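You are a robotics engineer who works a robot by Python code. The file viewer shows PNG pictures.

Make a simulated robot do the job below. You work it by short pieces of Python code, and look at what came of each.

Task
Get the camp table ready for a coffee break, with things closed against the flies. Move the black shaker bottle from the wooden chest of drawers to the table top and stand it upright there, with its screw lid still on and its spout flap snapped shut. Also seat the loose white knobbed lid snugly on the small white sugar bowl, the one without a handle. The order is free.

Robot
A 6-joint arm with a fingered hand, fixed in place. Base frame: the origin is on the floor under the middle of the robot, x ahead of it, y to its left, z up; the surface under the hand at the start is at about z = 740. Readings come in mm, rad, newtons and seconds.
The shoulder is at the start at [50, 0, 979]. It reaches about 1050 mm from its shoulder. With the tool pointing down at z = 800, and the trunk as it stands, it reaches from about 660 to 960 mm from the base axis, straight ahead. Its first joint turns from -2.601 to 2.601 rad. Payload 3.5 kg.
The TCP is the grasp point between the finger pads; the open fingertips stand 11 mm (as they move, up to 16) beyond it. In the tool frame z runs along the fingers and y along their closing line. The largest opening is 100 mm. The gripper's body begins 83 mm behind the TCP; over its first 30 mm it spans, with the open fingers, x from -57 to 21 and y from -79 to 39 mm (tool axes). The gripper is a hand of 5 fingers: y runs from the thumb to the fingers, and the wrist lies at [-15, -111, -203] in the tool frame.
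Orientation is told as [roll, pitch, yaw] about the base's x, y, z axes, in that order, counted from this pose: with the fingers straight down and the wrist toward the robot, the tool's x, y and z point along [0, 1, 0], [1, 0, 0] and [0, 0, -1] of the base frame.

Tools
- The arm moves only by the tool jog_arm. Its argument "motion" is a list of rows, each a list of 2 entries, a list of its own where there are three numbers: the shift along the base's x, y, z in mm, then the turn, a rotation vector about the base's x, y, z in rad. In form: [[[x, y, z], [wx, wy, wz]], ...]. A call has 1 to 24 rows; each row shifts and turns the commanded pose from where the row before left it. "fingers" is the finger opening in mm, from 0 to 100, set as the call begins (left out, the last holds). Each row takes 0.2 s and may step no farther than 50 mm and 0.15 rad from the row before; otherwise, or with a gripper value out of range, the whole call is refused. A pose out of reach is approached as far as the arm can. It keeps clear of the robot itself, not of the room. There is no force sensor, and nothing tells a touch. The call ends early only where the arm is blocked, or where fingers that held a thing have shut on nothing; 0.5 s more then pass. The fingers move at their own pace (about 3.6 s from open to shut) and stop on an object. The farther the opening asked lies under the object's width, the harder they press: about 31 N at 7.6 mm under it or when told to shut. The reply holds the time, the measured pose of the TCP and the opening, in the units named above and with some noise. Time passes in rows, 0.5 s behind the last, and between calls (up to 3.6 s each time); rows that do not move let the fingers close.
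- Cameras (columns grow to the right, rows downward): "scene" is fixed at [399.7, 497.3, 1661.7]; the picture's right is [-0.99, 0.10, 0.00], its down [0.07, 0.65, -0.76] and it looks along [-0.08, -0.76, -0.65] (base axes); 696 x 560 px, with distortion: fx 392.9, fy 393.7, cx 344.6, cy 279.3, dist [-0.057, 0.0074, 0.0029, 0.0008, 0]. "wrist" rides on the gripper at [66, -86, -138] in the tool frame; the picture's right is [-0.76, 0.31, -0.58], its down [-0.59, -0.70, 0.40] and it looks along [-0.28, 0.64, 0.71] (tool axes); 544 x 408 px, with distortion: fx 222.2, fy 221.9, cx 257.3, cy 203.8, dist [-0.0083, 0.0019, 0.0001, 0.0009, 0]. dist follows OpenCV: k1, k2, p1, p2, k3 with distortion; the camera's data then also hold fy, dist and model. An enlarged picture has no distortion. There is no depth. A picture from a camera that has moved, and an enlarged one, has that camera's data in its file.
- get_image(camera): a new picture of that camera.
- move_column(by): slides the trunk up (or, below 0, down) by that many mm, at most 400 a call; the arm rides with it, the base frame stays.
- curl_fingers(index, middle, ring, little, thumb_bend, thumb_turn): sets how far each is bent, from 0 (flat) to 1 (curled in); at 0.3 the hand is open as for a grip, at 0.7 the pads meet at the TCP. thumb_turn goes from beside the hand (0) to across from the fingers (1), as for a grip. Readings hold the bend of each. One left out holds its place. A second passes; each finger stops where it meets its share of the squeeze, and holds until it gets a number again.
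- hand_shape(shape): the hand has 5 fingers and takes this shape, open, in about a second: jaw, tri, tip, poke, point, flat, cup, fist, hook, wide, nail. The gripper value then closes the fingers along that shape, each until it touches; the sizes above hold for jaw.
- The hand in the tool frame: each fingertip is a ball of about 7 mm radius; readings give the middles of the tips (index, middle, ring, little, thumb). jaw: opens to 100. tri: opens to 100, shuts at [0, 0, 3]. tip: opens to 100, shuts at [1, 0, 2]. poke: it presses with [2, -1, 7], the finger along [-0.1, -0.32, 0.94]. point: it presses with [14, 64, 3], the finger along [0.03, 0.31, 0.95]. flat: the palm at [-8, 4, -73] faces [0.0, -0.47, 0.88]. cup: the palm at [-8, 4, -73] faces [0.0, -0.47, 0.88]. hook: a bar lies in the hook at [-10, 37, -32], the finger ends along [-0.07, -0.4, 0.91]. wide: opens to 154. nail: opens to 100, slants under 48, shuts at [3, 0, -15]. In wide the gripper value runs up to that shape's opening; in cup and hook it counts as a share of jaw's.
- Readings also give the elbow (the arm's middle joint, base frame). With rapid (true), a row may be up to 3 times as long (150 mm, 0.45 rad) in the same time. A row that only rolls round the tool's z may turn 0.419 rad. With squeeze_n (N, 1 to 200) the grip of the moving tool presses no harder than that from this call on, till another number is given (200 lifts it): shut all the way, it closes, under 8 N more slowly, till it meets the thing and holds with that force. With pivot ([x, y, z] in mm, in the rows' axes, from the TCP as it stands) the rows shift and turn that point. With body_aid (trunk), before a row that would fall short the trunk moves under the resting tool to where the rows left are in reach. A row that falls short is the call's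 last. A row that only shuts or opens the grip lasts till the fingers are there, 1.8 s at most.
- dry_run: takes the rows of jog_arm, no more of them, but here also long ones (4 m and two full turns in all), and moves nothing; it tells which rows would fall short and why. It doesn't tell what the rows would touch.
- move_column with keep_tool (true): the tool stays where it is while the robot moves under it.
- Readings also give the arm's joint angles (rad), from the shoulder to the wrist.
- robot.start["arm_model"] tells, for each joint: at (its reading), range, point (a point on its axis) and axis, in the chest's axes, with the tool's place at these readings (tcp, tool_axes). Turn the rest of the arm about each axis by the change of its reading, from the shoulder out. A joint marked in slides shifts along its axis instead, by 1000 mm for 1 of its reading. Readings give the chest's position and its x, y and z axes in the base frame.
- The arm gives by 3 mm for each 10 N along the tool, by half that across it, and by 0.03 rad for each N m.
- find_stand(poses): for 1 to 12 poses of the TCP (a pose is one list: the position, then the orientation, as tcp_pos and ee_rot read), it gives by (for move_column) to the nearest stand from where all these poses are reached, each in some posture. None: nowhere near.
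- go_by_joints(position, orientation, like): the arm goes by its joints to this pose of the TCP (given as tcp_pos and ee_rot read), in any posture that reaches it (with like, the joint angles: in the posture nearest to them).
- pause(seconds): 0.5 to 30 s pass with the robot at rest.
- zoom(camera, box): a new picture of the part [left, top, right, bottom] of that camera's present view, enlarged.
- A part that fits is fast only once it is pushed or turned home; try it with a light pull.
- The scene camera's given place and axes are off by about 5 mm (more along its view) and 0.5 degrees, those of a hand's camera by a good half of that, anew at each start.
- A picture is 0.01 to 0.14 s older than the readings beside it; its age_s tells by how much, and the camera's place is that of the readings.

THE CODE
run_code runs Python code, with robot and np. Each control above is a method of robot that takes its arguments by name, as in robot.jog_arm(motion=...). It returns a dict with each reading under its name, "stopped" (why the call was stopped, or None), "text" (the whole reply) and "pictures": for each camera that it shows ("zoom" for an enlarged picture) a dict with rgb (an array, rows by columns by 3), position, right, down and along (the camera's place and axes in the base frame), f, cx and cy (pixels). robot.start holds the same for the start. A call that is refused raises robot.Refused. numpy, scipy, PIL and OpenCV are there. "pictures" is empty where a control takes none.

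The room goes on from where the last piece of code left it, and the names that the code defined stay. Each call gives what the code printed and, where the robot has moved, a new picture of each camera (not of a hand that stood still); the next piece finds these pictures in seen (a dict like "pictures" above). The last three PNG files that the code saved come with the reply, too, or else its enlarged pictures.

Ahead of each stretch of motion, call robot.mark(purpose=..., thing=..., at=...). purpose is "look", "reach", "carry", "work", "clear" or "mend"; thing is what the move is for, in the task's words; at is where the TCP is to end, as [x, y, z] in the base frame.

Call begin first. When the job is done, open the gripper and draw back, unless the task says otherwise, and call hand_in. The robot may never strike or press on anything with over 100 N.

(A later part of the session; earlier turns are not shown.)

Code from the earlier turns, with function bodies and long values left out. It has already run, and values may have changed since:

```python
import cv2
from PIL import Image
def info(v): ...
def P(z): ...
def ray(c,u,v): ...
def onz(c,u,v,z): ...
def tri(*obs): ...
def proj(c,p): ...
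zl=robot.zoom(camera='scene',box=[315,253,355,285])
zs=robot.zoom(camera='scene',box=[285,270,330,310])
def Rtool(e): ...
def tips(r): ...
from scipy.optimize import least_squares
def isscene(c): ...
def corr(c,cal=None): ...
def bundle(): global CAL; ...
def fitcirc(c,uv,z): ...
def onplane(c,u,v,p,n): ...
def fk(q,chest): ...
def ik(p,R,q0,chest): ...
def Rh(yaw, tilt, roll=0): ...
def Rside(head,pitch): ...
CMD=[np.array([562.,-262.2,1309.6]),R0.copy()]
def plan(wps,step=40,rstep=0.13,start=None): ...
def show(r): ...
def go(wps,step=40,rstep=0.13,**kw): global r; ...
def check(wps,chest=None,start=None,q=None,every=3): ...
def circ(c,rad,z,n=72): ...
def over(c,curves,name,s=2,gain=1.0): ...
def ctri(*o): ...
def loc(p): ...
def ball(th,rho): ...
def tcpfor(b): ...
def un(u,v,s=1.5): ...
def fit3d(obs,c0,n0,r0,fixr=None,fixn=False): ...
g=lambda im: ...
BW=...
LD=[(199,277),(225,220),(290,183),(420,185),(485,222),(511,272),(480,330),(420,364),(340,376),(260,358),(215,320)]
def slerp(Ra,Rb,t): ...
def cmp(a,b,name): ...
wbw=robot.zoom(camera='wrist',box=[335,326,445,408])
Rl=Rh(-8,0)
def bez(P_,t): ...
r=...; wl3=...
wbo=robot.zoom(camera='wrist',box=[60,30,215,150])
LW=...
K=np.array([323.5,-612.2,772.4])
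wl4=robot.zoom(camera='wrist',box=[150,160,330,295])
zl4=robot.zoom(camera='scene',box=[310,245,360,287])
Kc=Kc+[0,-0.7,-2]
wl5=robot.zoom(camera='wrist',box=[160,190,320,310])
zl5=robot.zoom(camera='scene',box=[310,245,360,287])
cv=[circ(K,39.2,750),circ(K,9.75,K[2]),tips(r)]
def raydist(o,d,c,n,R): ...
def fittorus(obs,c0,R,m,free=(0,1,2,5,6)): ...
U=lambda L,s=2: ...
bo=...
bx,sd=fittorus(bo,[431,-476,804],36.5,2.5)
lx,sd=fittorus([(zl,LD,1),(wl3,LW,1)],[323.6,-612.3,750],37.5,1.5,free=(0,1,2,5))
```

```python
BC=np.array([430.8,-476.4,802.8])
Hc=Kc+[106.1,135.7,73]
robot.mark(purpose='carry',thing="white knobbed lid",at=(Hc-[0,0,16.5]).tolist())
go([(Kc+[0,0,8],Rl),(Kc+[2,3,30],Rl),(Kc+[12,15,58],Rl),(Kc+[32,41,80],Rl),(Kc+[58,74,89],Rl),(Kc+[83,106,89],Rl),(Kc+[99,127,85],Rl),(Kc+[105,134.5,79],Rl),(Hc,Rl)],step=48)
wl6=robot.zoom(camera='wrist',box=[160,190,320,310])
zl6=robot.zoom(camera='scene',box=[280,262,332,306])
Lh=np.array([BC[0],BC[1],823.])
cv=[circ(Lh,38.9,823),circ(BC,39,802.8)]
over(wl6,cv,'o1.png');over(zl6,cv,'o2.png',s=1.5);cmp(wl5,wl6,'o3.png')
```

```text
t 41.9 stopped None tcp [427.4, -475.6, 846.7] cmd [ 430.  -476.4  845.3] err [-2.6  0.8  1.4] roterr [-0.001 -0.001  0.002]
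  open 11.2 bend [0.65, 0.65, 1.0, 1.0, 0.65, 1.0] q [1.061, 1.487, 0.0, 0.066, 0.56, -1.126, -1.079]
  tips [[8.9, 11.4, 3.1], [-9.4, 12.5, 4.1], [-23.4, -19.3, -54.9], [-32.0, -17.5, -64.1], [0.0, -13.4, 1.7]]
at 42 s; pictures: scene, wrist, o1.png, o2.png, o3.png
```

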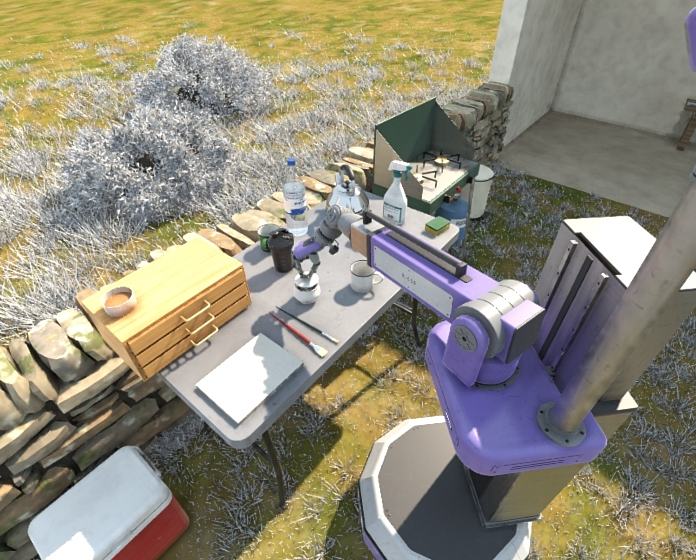

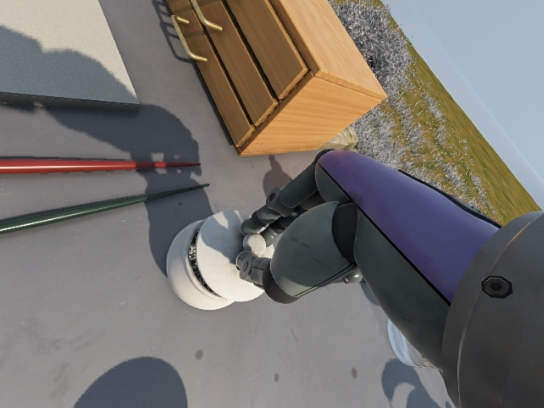

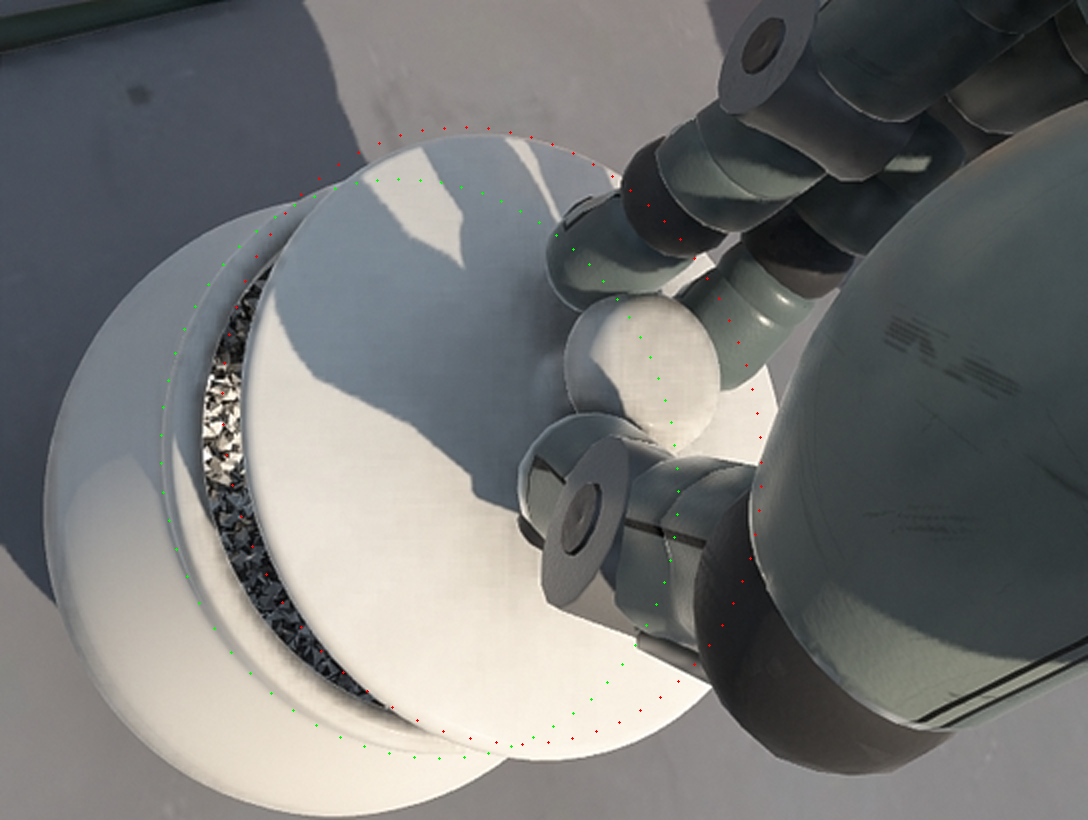

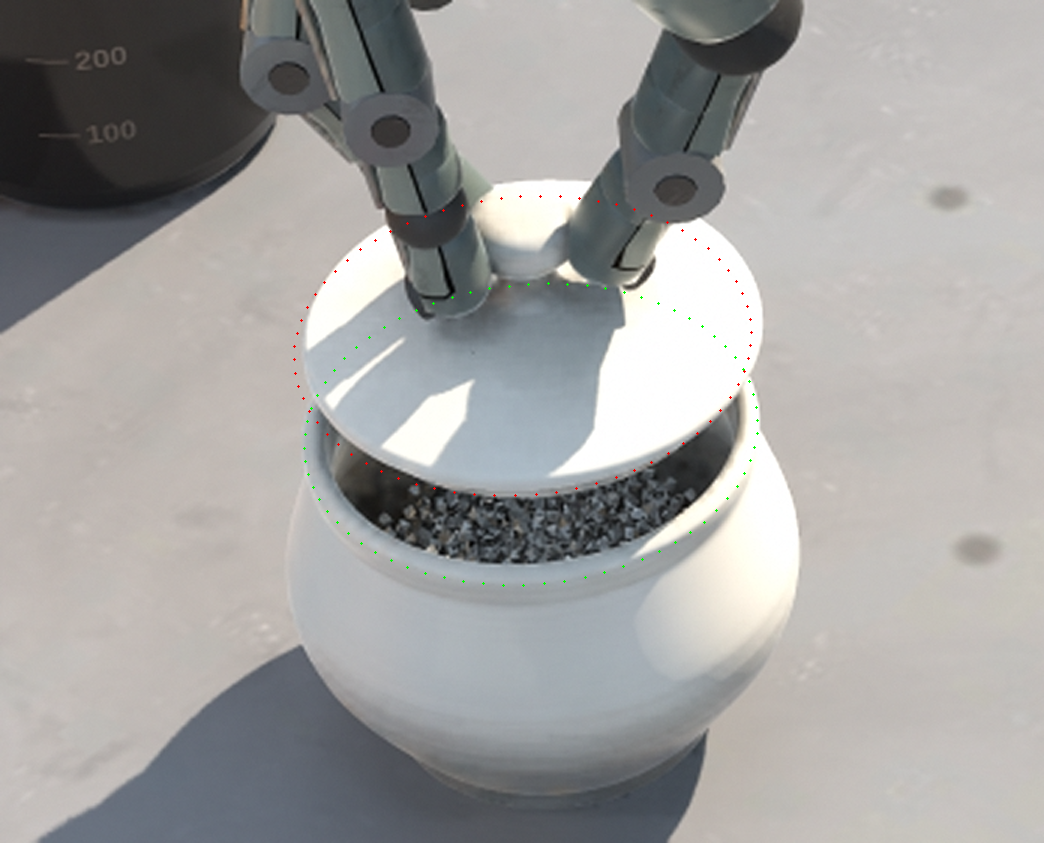

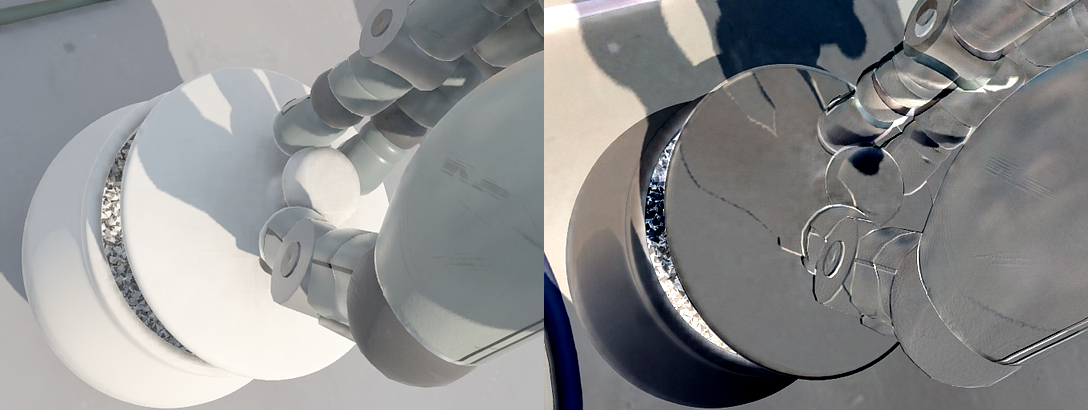

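```python
def refine(c,uv,ctr,w=4):
    im=cv2.GaussianBlur(P(c)['rgb'].astype(np.float32).mean(2),(0,0),0.8);out=[]
    from scipy.ndimage import map_coordinates
    for u,v in uv:
        n=np.array([u,v])-ctr;n/=np.linalg.norm(n);t=np.arange(-w,w+.01,.1)
        pr=sum(map_coordinates(im,[v+t*n[1]+k*n[0],u+t*n[0]-k*n[1]],order=3) for k in(-2,0,2));i=np.argmax(abs(np.gradient(pr)))
        out.append((u+t[i]*n[0],v+t[i]*n[1]))
    return out
lw=refine(wl6,U([(400,148),(480,133),(560,146),(610,175),(262,298),(243,380),(247,490),(275,575),(320,645),(370,695),(530,759),(600,753),(660,728),(700,697),(768,380)]),np.array([255,222]),3)
ls=refine(zl6,U([(303,345),(320,287),(370,238),(700,223),(745,268),(763,322),(755,365),(350,443),(400,474),(470,494),(540,495),(620,477),(690,441)],1.5),np.array([355,225]),3)
print('lid',fittorus([(wl6,lw,1),(zl6,ls,1)],[430,-476,824],37.3,1.5,free=(0,1,2,3,4,5)))
print('lid level',fittorus([(wl6,lw,1),(zl6,ls,1)],[430,-476,824],37.3,1.5,free=(0,1,2,5)))
print('lid on table',fittorus([(zl,refine(zl,LD,np.array([355,276])),1),(wl3,refine(wl3,LW,np.array([221,290]),3),1)],[323.6,-612.3,750],37.3,1.5,free=(0,1,2,3,4,5)))
bw=refine(wl6,U([(250,283),(217,345),(202,420),(207,500),(235,580),(280,642),(340,690)]),np.array([215,232]),3)
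bs=refine(zl6,U([(326,440),(345,492),(395,535),(460,558),(530,563),(600,550),(670,520),(722,470),(738,420)],1.5),np.array([355,285]),3)
print('bowl',fittorus([(wl6,bw,-1),(zl6,bs,-1)]+bo[2:],BC,36.97,2.08,free=(0,1,2)))
print('bowl',fittorus([(wl6,bw,-1),(zl6,bs,-1)]+bo,BC,36.97,2.08))
```

```text
lid (array([ 429.611, -478.444,  823.981,    0.011,    0.04 ,   37.437,    1.5  ]), 0.68)
lid level (array([ 429.839, -479.015,  822.999,    0.   ,    0.   ,   37.864,    1.5  ]), 0.76)
Traceback (most recent call last):
  File "code39", line 13, in <module>
    print('lid on table',fittorus([(zl,refine(zl,LD,np.array([355,276])),1),(wl3,refine(wl3,LW,np.array([221,290]),3),1)],[323.6,-612.3,750],37.3,1.5,free=(0,1,2,3,4,5)))
                                       ~~~~~~^^^^^^^^^^^^^^^^^^^^^^^^^^^
  File "code39", line 5, in refine
    n=np.array([u,v])-ctr;n/=np.linalg.norm(n);t=np.arange(-w,w+.01,.1)
                          ^^^^^^^^^^^^^^^^^^^^
numpy._core._exceptions._UFuncOutputCastingError: Cannot cast ufunc 'divide' output from dtype('float64') to dtype('int64') with casting rule 'same_kind'
at 42 s; pictures: none, as the robot has not moved
```

```python
from scipy.ndimage import map_coordinates
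def dense(c,uv,arcs,w=4,step=6,minimum=0.25):
    # ellipse through rough points, then edge search along normals on the given angular arcs (deg, image)
    (cx,cy),(A,Bb),an=cv2.fitEllipse(np.array(uv,np.float32));an=np.radians(an);Rm=np.array([[np.cos(an),-np.sin(an)],[np.sin(an),np.cos(an)]])
    im=cv2.GaussianBlur(P(c)['rgb'].astype(np.float32).mean(2),(0,0),0.7);out=[]
    for t in np.radians(np.arange(0,360,step)):
        p=np.array([cx,cy])+Rm@[A/2*np.cos(t),Bb/2*np.sin(t)];n=Rm@[np.cos(t)/A,np.sin(t)/Bb];n=n/np.linalg.norm(n)
        a=np.degrees(np.arctan2(p[1]-cy,p[0]-cx))%360
        if not any(lo<=a<=hi for lo,hi in arcs):continue
        s=np.arange(-w,w+.01,.25);pr=sum(map_coordinates(im,[p[1]+s*n[1]+k*n[0],p[0]+s*n[0]-k*n[1]],order=1) for k in(-2,0,2))/3
        gr=-np.convolve(np.gradient(pr),np.ones(5)/5,'same');i=np.argmax(gr*np.sign(minimum))
        if abs(gr[i])>abs(minimum):out.append(tuple(p+s[i]*n))
    return out
lw=dense(wl6,lw,[(55,90),(112,215),(246,288),(335,348)],w=5)
ls=dense(zl6,ls,[(0,8),(22,155),(168,212),(325,360)],w=6)
bw=dense(wl6,[tuple(x) for x in proj(corr(wl6),circ(BC,34.7,803.8))],[(112,222)],w=7,minimum=-.25)
bs=dense(zl6,[tuple(x) for x in proj(corr(zl6),circ(BC,35,804.5))],[(15,165)],w=6,minimum=-.25)
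def dots(c,L,name,s):
    im=cv2.resize(P(c)['rgb'],None,fx=s,fy=s,interpolation=cv2.INTER_CUBIC)
    for u,v in L:cv2.circle(im,(int(round((u+.5)*s-.5)),int(round((v+.5)*s-.5))),2,(255,0,0),-1)
    Image.fromarray(im).save(name)
dots(wl6,lw+bw,'o1.png',2);dots(zl6,ls+bs,'o2.png',1.5)
print('lid',fittorus([(wl6,lw,1),(zl6,ls,1)],[430,-476,824],37.3,1.5,free=(0,1,2,3,4,5)))
print('lid w',fittorus([(wl6,lw,1)],[430,-476,824],37.3,1.5,free=(0,1,2,3,4)))
print('lid s',fittorus([(zl6,ls,1)],[430,-476,824],37.3,1.5,free=(0,1,3,4,5)))
l3=dense(wl3,LW,[(110,360)],w=4);l0=dense(zl,LD,[(0,245),(295,360)],w=7)
print('table',fittorus([(wl3,l3,1),(zl,l0,1)],[323.6,-612.3,750],37.3,1.5,free=(0,1,2,3,4,5)))
print('table w',fittorus([(wl3,l3,1)],[323.6,-612.3,750],37.3,1.5,free=(0,1,2,3,4)))
print('table s',fittorus([(zl,l0,1)],[323.6,-612.3,750],37.3,1.5,free=(0,1,3,4,5)))
print('bowl',fittorus([(wl6,bw,-1),(zl6,bs,-1)]+bo[2:],BC,36.97,2.08,free=(0,1,2)))
print('bowl',fittorus([(wl6,bw,-1),(zl6,bs,-1)]+bo,BC,36.97,2.08))
print('knob',ctri((wl6,*un(642,377,2)),(zl6,*un(526,229))))
```

```text
lid (array([ 429.529, -478.442,  823.937,    0.015,    0.044,   37.472,    1.5  ]), 0.66)
lid w (array([ 429.2  , -478.088,  826.138,    0.005,    0.01 ,   37.3  ,    1.5  ]), 0.27)
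lid s (array([ 428.974, -477.68 ,  824.   ,    0.015,    0.042,   37.505,    1.5  ]), 0.26)
table (array([ 323.435, -612.776,  749.596,    0.004,   -0.021,   37.548,    1.5  ]), 0.47)
table w (array([ 324.019, -612.774,  748.716,   -0.003,   -0.011,   37.3  ,    1.5  ]), 0.25)
table s (array([ 323.38 , -612.266,  750.   ,   -0.002,   -0.026,   37.732,    1.5  ]), 0.54)
bowl (array([ 431.098, -477.622,  801.867,    0.   ,    0.   ,   36.97 ,    2.08 ]), 0.47)
bowl (array([ 431.044, -476.673,  801.991,    0.   ,    0.   ,   36.869,    2.515]), 0.43)
knob (array([ 429. , -478. ,  847.4]), [0.7, 0.7])
at 42 s; pictures: o1.png, o2.png
```

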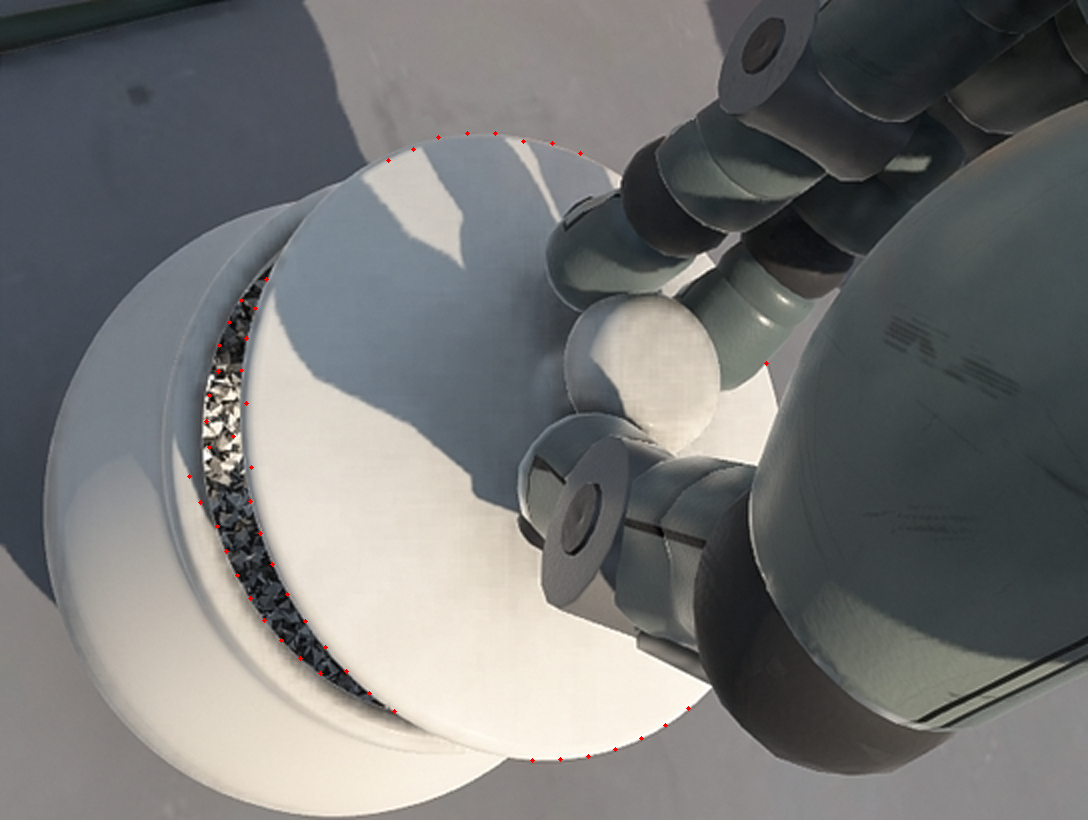

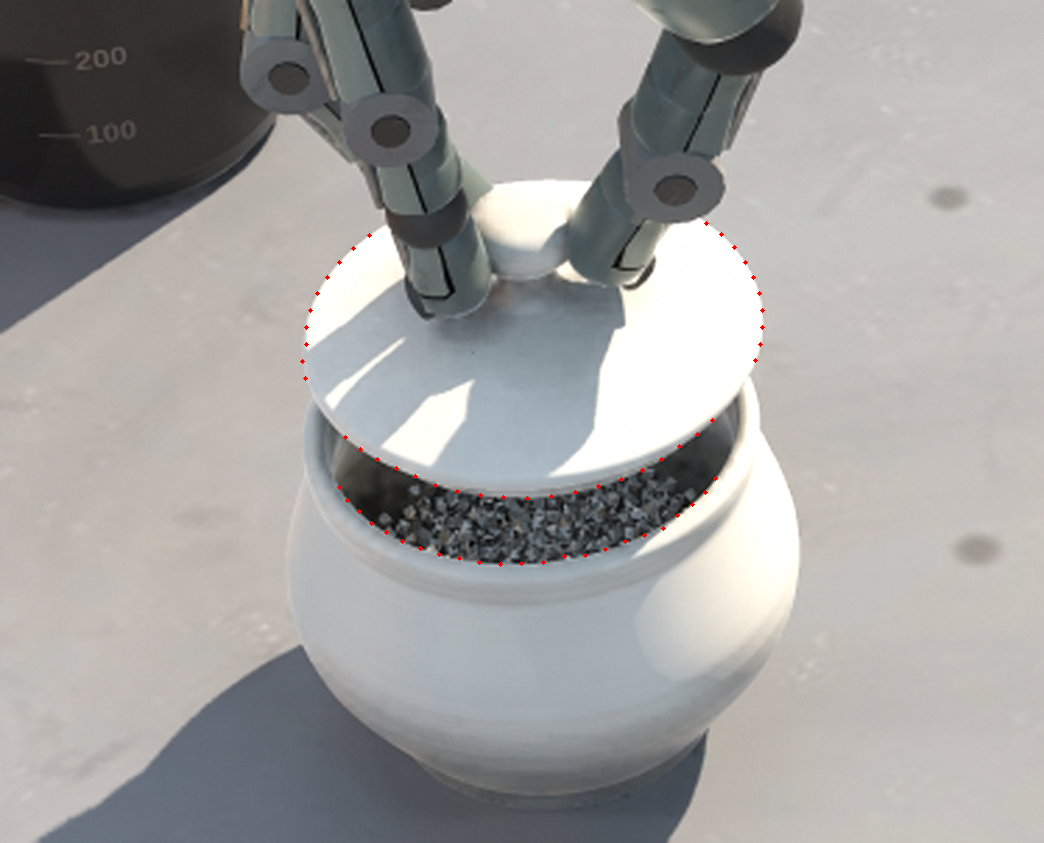

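```python
Hc2=Hc+[1.8,1.6,0]
robot.mark(purpose='carry',thing="white knobbed lid",at=(Hc2-[0,0,18]).tolist())
go([(Hc2-[0,0,4],Rl),(Hc2-[0,0,8],Rl),(Hc2-[0,0,11],Rl)])
wl7=robot.zoom(camera='wrist',box=[160,190,320,310])
zl7=robot.zoom(camera='scene',box=[280,262,332,306])
cv=[circ(Lh,38.9,813.5),circ(BC,39,802.8)]
over(wl7,cv,'o1.png');over(zl7,cv,'o2.png',s=1.5);cmp(wl6,wl7,'o3.png')
```

```text
t 42.9 stopped None tcp [430.4, -475.5, 835.7] cmd [ 431.8 -474.8  834.3] err [-1.4 -0.7  1.4] roterr [-0.001 -0.001  0.002]
  open 11.1 bend [0.66, 0.66, 1.0, 1.0, 0.65, 1.0] q [1.056, 1.464, 0.0, 0.068, 0.567, -1.103, -1.087]
  tips [[8.9, 11.4, 3.1], [-9.7, 12.9, 2.9], [-23.4, -19.3, -54.9], [-32.0, -17.5, -64.1], [1.4, -13.8, 2.8]]
at 43 s; pictures: scene, wrist, o1.png, o2.png, o3.png
```

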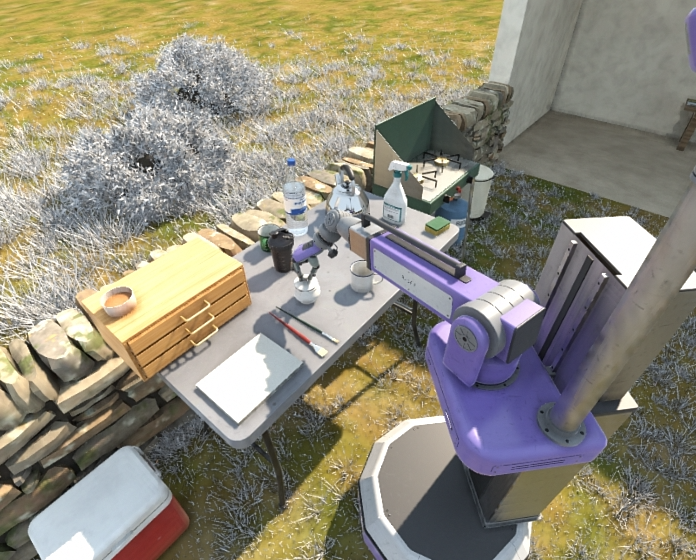

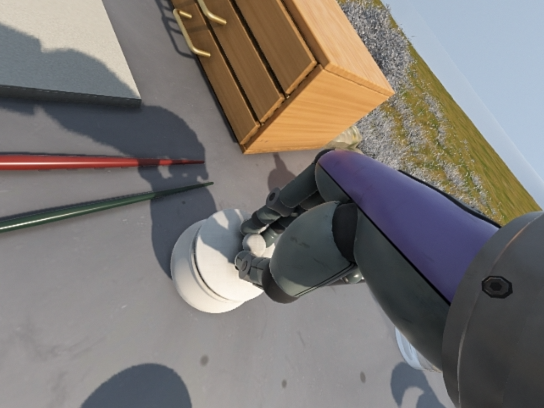

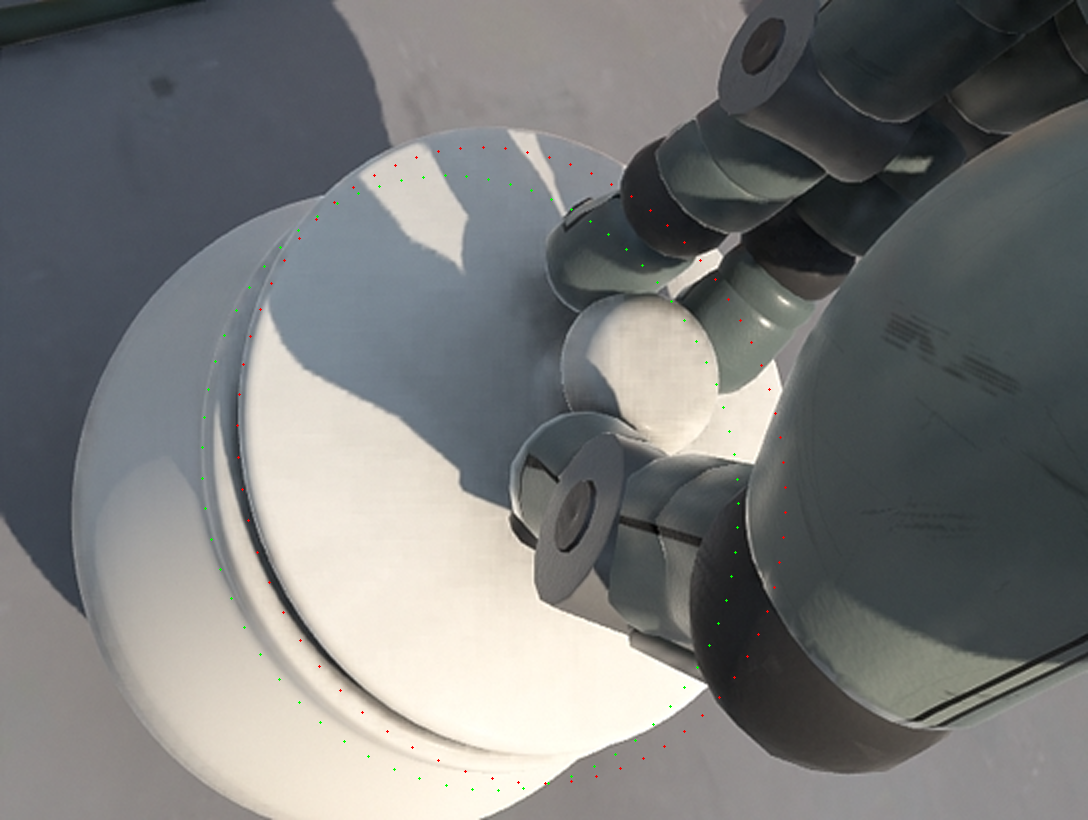

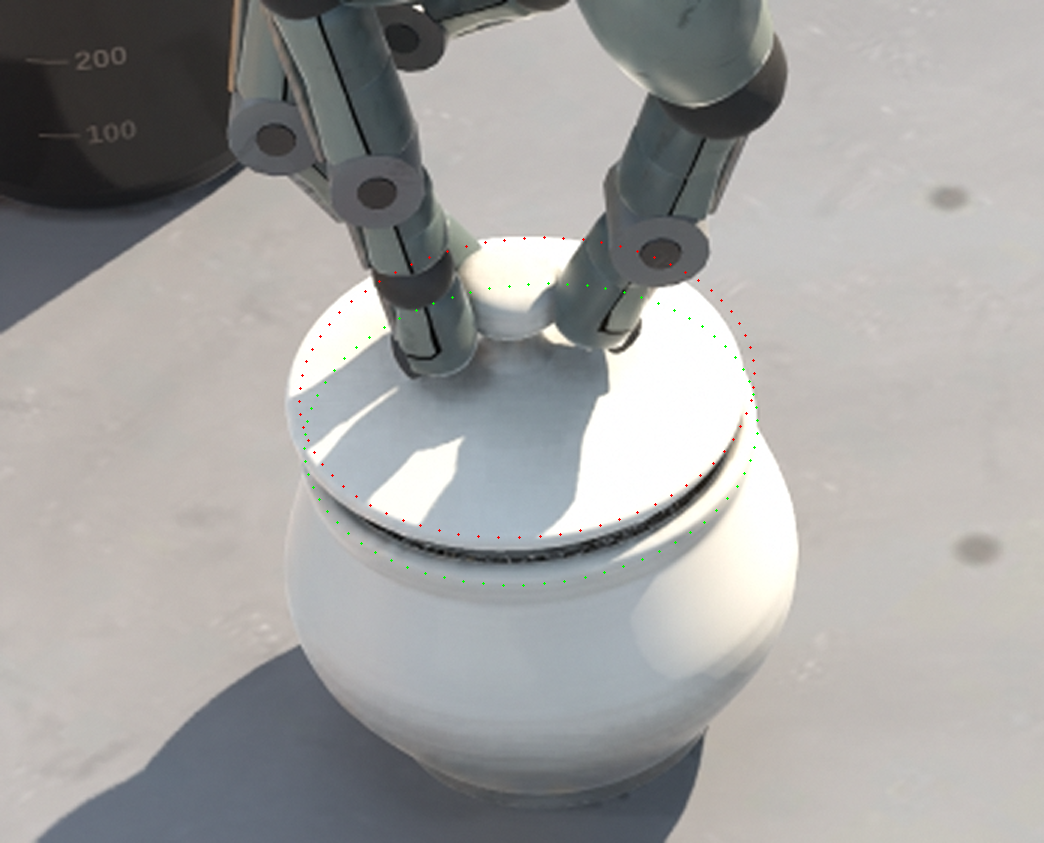

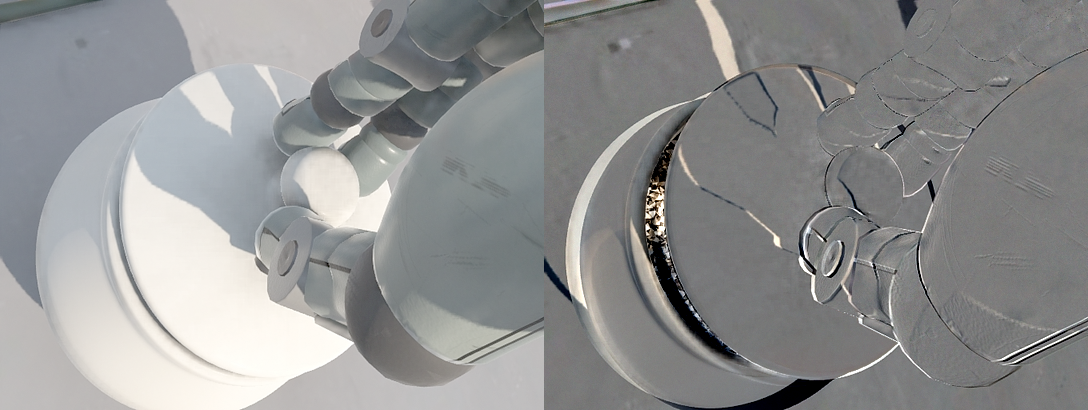

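```python
lw=U([(390,148),(440,131),(490,126),(550,134),(610,157),(320,200),(270,282),(243,370),(243,470),(265,560),(310,635),(370,695),(440,736),(610,746),(660,723),(700,690),(772,365)])
ls=U([(287,405),(300,350),(340,300),(370,280),(490,238),(570,238),(700,295),(735,340),(747,385),(360,513),(420,540),(490,552),(570,547),(650,520),(710,470)],1.5)
print('lid',fittorus([(wl7,lw,1),(zl7,ls,1)],[430,-476,813],37.3,1.5,free=(0,1,2,3,4,5)))
print('lid w',fittorus([(wl7,lw,1)],[430,-476,813],37.3,1.5,free=(0,1,2,3,4)))
print('lid s',fittorus([(zl7,ls,1)],[430,-476,813],37.3,1.5,free=(0,1,3,4,5)))
print('knob',ctri((wl7,*un(640,377,2)),(zl7,*un(510,291))))
# bowl belly as torus, in both hover views
be6=U([(45,520),(55,420),(95,325),(160,255),(240,215),(60,620),(105,710),(180,780),(270,812),(350,816),(440,795)])
be7=U([(73,520),(85,420),(125,325),(190,252),(270,210),(88,625),(135,720),(200,787),(490,810),(550,775)])
bes=U([(287,560),(292,510),(297,630),(340,703),(400,748),(799,545),(790,480),(785,625),(745,695)],1.5)
bes7=[(u-1.3,v) for u,v in bes]
print('belly6',fittorus([(wl6,be6,1),(zl6,bes,1)],[431,-476,772],15,31))
print('belly7',fittorus([(wl7,be7,1),(zl7,bes7,1)],[431,-476,772],15,31))
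cmp(zl6,zl7,'o1.png')
```

```text
lid (array([ 433.105, -475.552,  813.155,   -0.028,    0.026,   37.333,    1.5  ]), 0.51)
lid w (array([ 433.317, -475.862,  813.415,   -0.045,   -0.007,   37.3  ,    1.5  ]), 0.15)
lid s (array([ 432.504, -475.328,  813.   ,   -0.026,    0.028,   37.546,    1.5  ]), 0.18)
knob (array([ 432.3, -475.3,  835.8]), [0.2, 0.2])
belly6 (array([ 430.819, -476.252,  775.153,    0.   ,    0.   ,   11.099,   33.493]), 0.41)
belly7 (array([ 431.339, -475.068,  775.605,    0.   ,    0.   ,   11.76 ,   32.429]), 0.58)
at 43 s; pictures: o1.png
```

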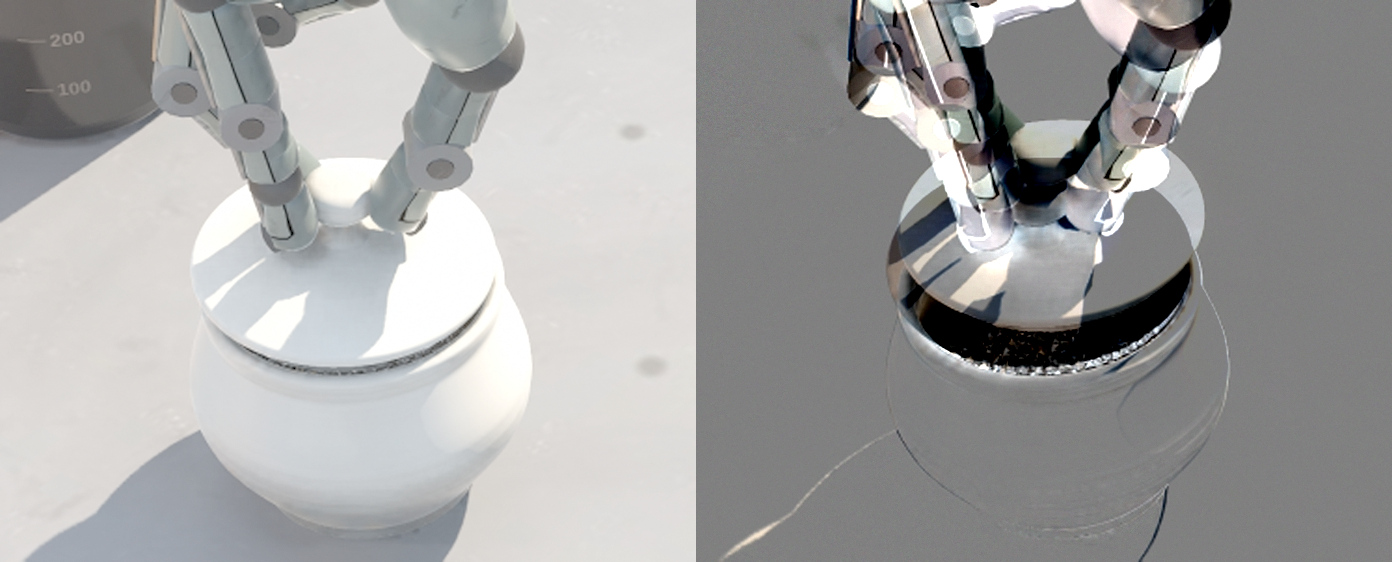

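```python
Hc3=Hc2+[-1.7,-0.6,0]
robot.mark(purpose='carry',thing="white knobbed lid",at=(Hc3-[0,0,18]).tolist())
go([(Hc3-[0,0,11],Rl),(Hc3-[0,0,13],Rl),(Hc3-[0,0,15.5],Rl),(Hc3-[0,0,17.5],Rl)])
wl8=robot.zoom(camera='wrist',box=[160,190,320,310])
zl8=robot.zoom(camera='scene',box=[280,262,332,306])
cv=[circ(Lh,38.9,806.7)]
over(wl8,cv,'o1.png');over(zl8,cv,'o2.png',s=1.5,gain=.7);cmp(wl6,wl8,'o3.png')
```

```text
t 43.9 stopped None tcp [429.0, -475.2, 830.1] cmd [ 430.1 -475.4  827.8] err [-1.1  0.2  2.3] roterr [-0.001 -0.002  0.002]
  open 11.3 bend [0.65, 0.66, 1.0, 1.0, 0.65, 1.0] q [1.059, 1.454, 0.0, 0.066, 0.569, -1.096, -1.094]
  tips [[8.5, 13.0, 3.2], [-8.9, 11.4, 3.8], [-23.4, -19.3, -54.9], [-32.0, -17.5, -64.1], [1.4, -13.8, 2.8]]
at 44 s; pictures: scene, wrist, o1.png, o2.png, o3.png
```

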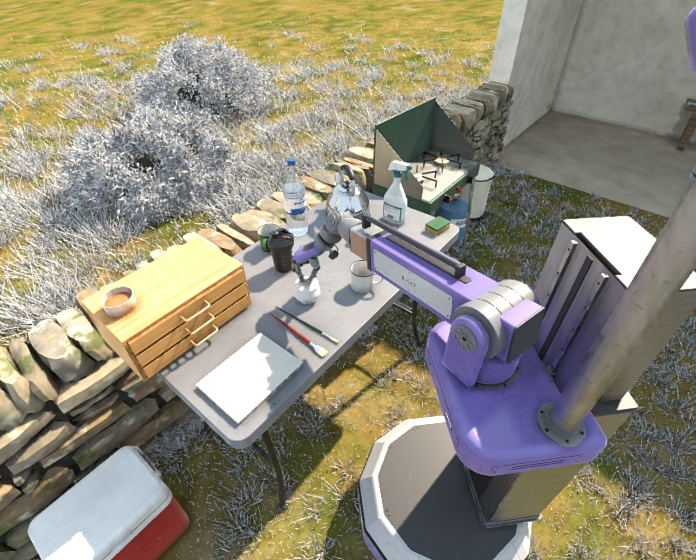

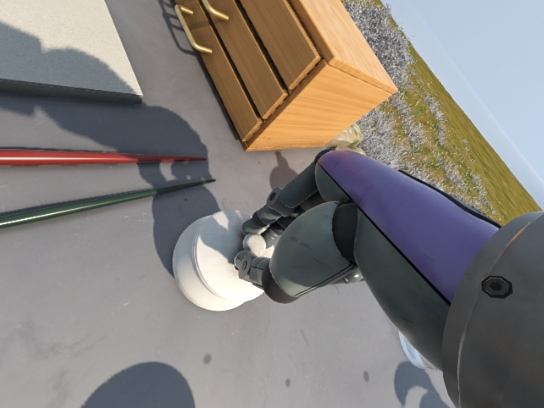

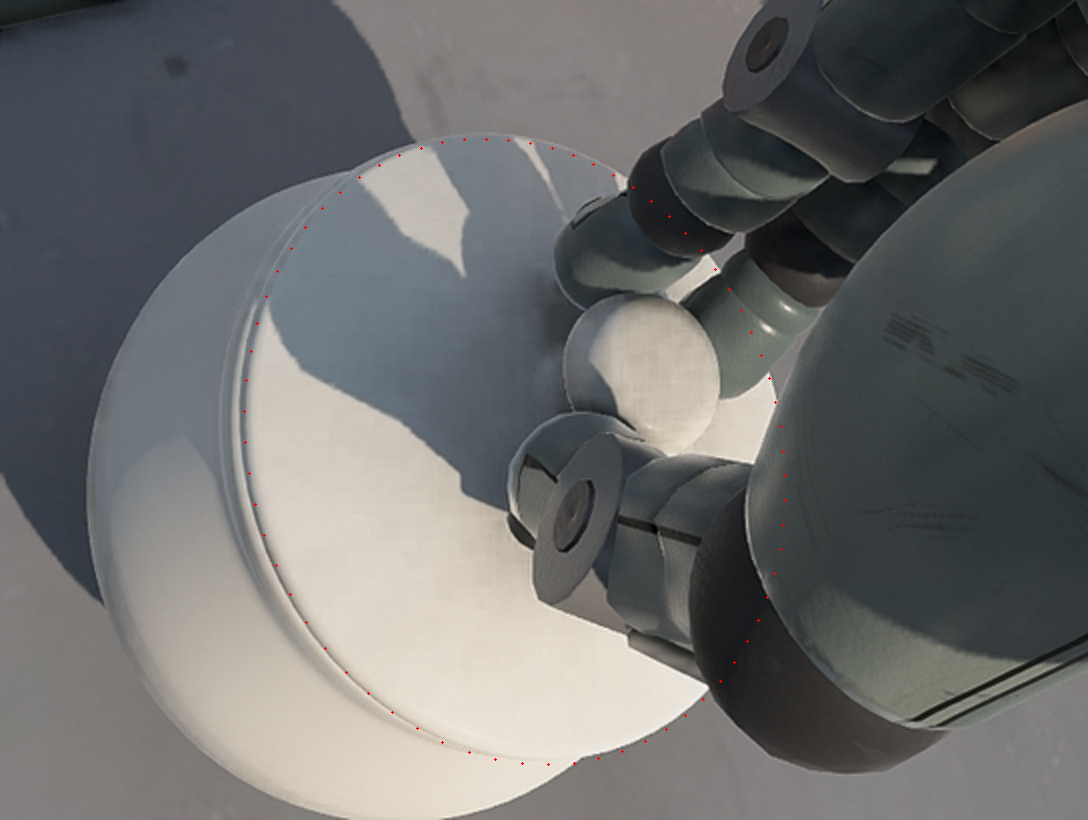

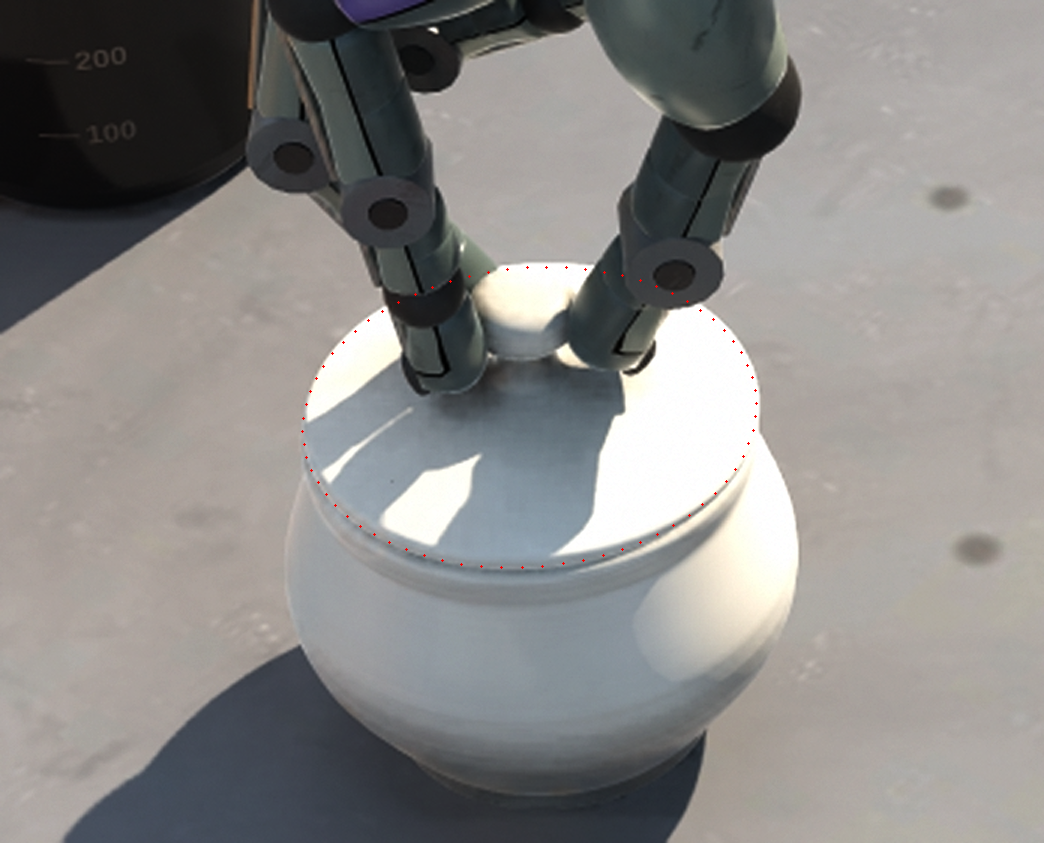

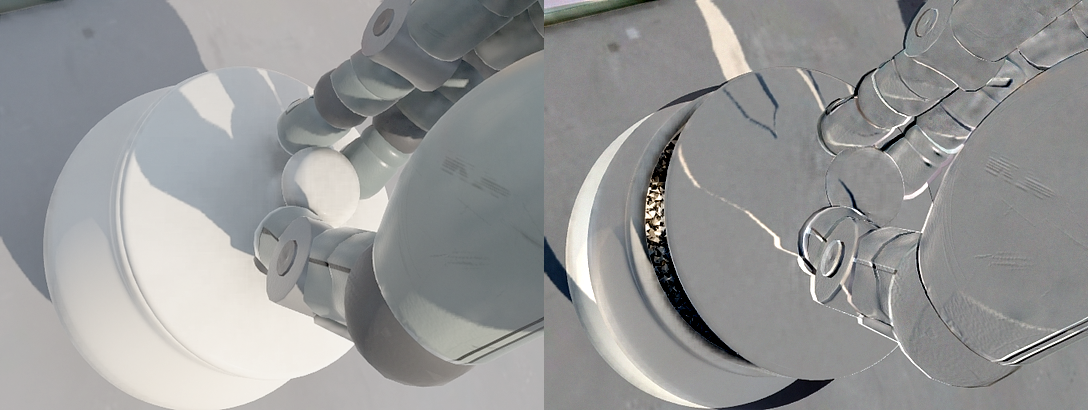

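```python
robot.mark(purpose='work',thing="white knobbed lid",at=(Hc3-[0,0,23]).tolist())
go([(Hc3-[0,0,20.5],Rl),(Hc3-[0,0,23],Rl)])
wl9=robot.zoom(camera='wrist',box=[160,190,320,310])
zl9=robot.zoom(camera='scene',box=[280,262,332,306])
over(zl9,cv,'o2.png',s=1.5,gain=.7);cmp(wl8,wl9,'o3.png');cmp(zl8,zl9,'o1.png')
```

```text
t 44.7 stopped None tcp [429.1, -474.5, 827.7] cmd [ 430.1 -475.4  822.3] err [-1.   0.9  5.4] roterr [-0.006 -0.003  0.003]
  open 12.3 bend [0.65, 0.66, 1.0, 1.0, 0.65, 1.0] q [1.059, 1.449, 0.0, 0.068, 0.572, -1.089, -1.1]
  tips [[8.6, 13.1, 3.1], [-9.6, 11.9, 2.6], [-23.4, -19.3, -54.9], [-32.0, -17.5, -64.1], [1.0, -13.5, 1.3]]
at 45 s; pictures: scene, wrist, o2.png, o3.png, o1.png
```

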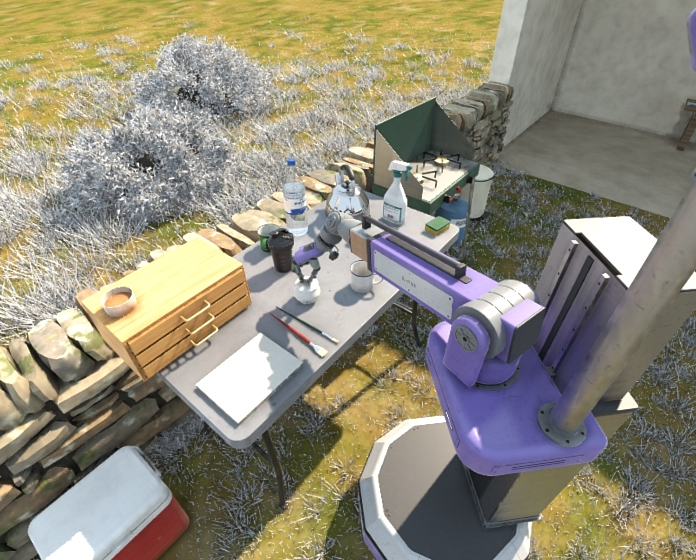

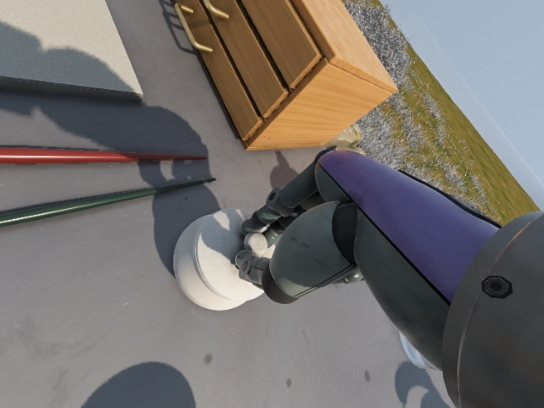

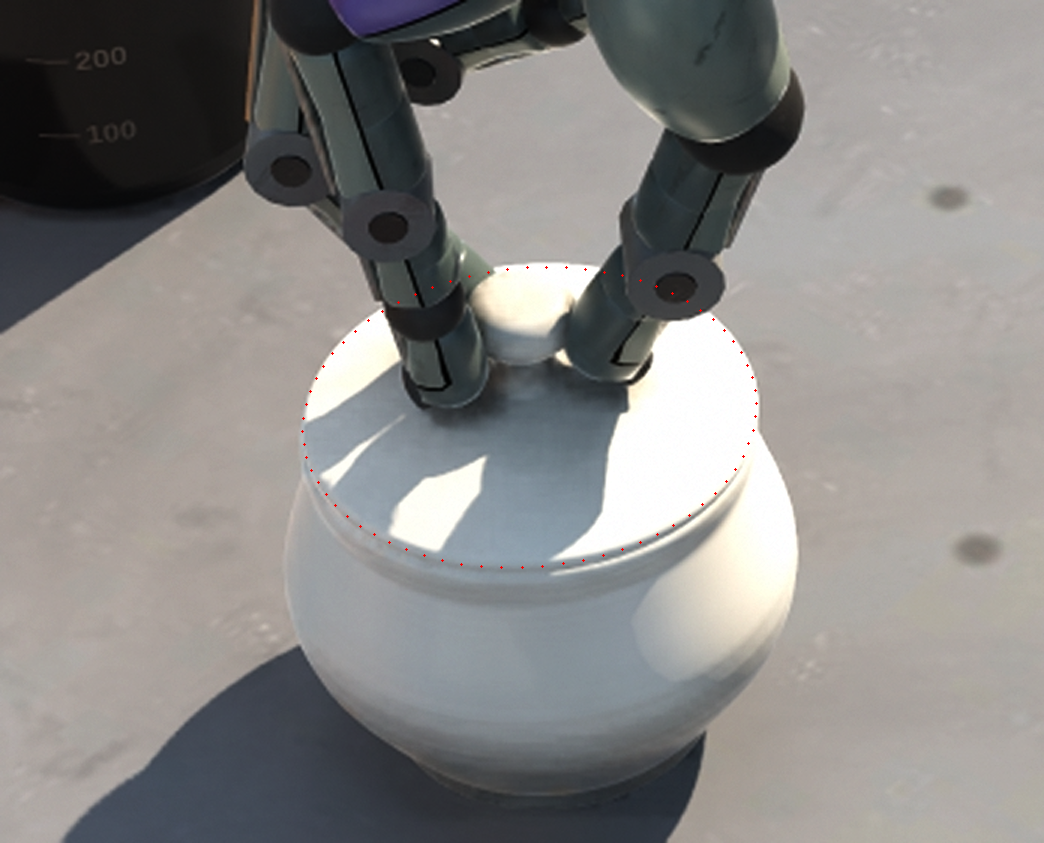

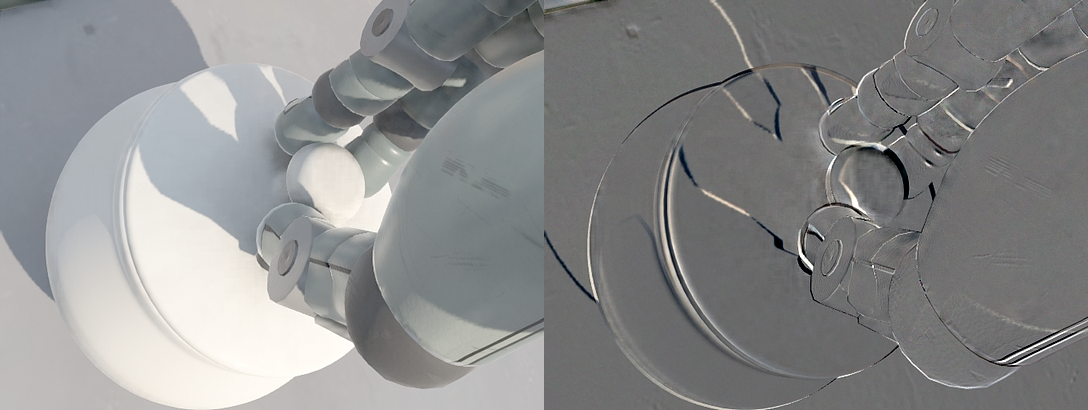

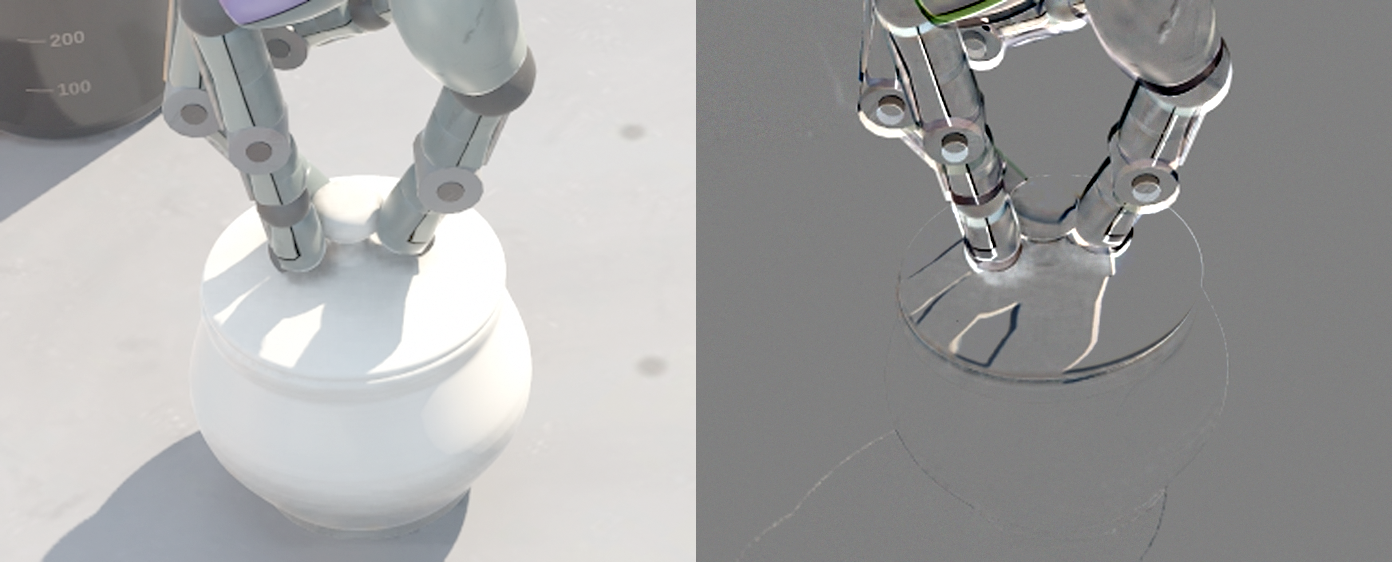

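```python
robot.mark(purpose='work',thing="white knobbed lid",at=(Hc3-[0,0,28]).tolist())
go([(Hc3-[0,0,25.5],Rl),(Hc3-[0,0,28],Rl)])
wl10=robot.zoom(camera='wrist',box=[160,190,320,310])
zl10=robot.zoom(camera='scene',box=[280,262,332,306])
cmp(wl9,wl10,'o3.png');cmp(zl9,zl10,'o1.png')
```

```text
t 45.4 stopped None tcp [428.8, -474.6, 826.0] cmd [ 430.1 -475.4  817.3] err [-1.3  0.8  8.7] roterr [-0.008 -0.009 -0.002]
  open 11.8 bend [0.66, 0.67, 1.0, 1.0, 0.65, 1.0] q [1.059, 1.443, 0.0, 0.068, 0.578, -1.082, -1.105]
  tips [[9.4, 11.1, 3.2], [-9.6, 11.9, 2.6], [-23.4, -19.3, -54.9], [-32.0, -17.5, -64.1], [0.5, -13.6, 1.3]]
at 45 s; pictures: scene, wrist, o3.png, o1.png
```

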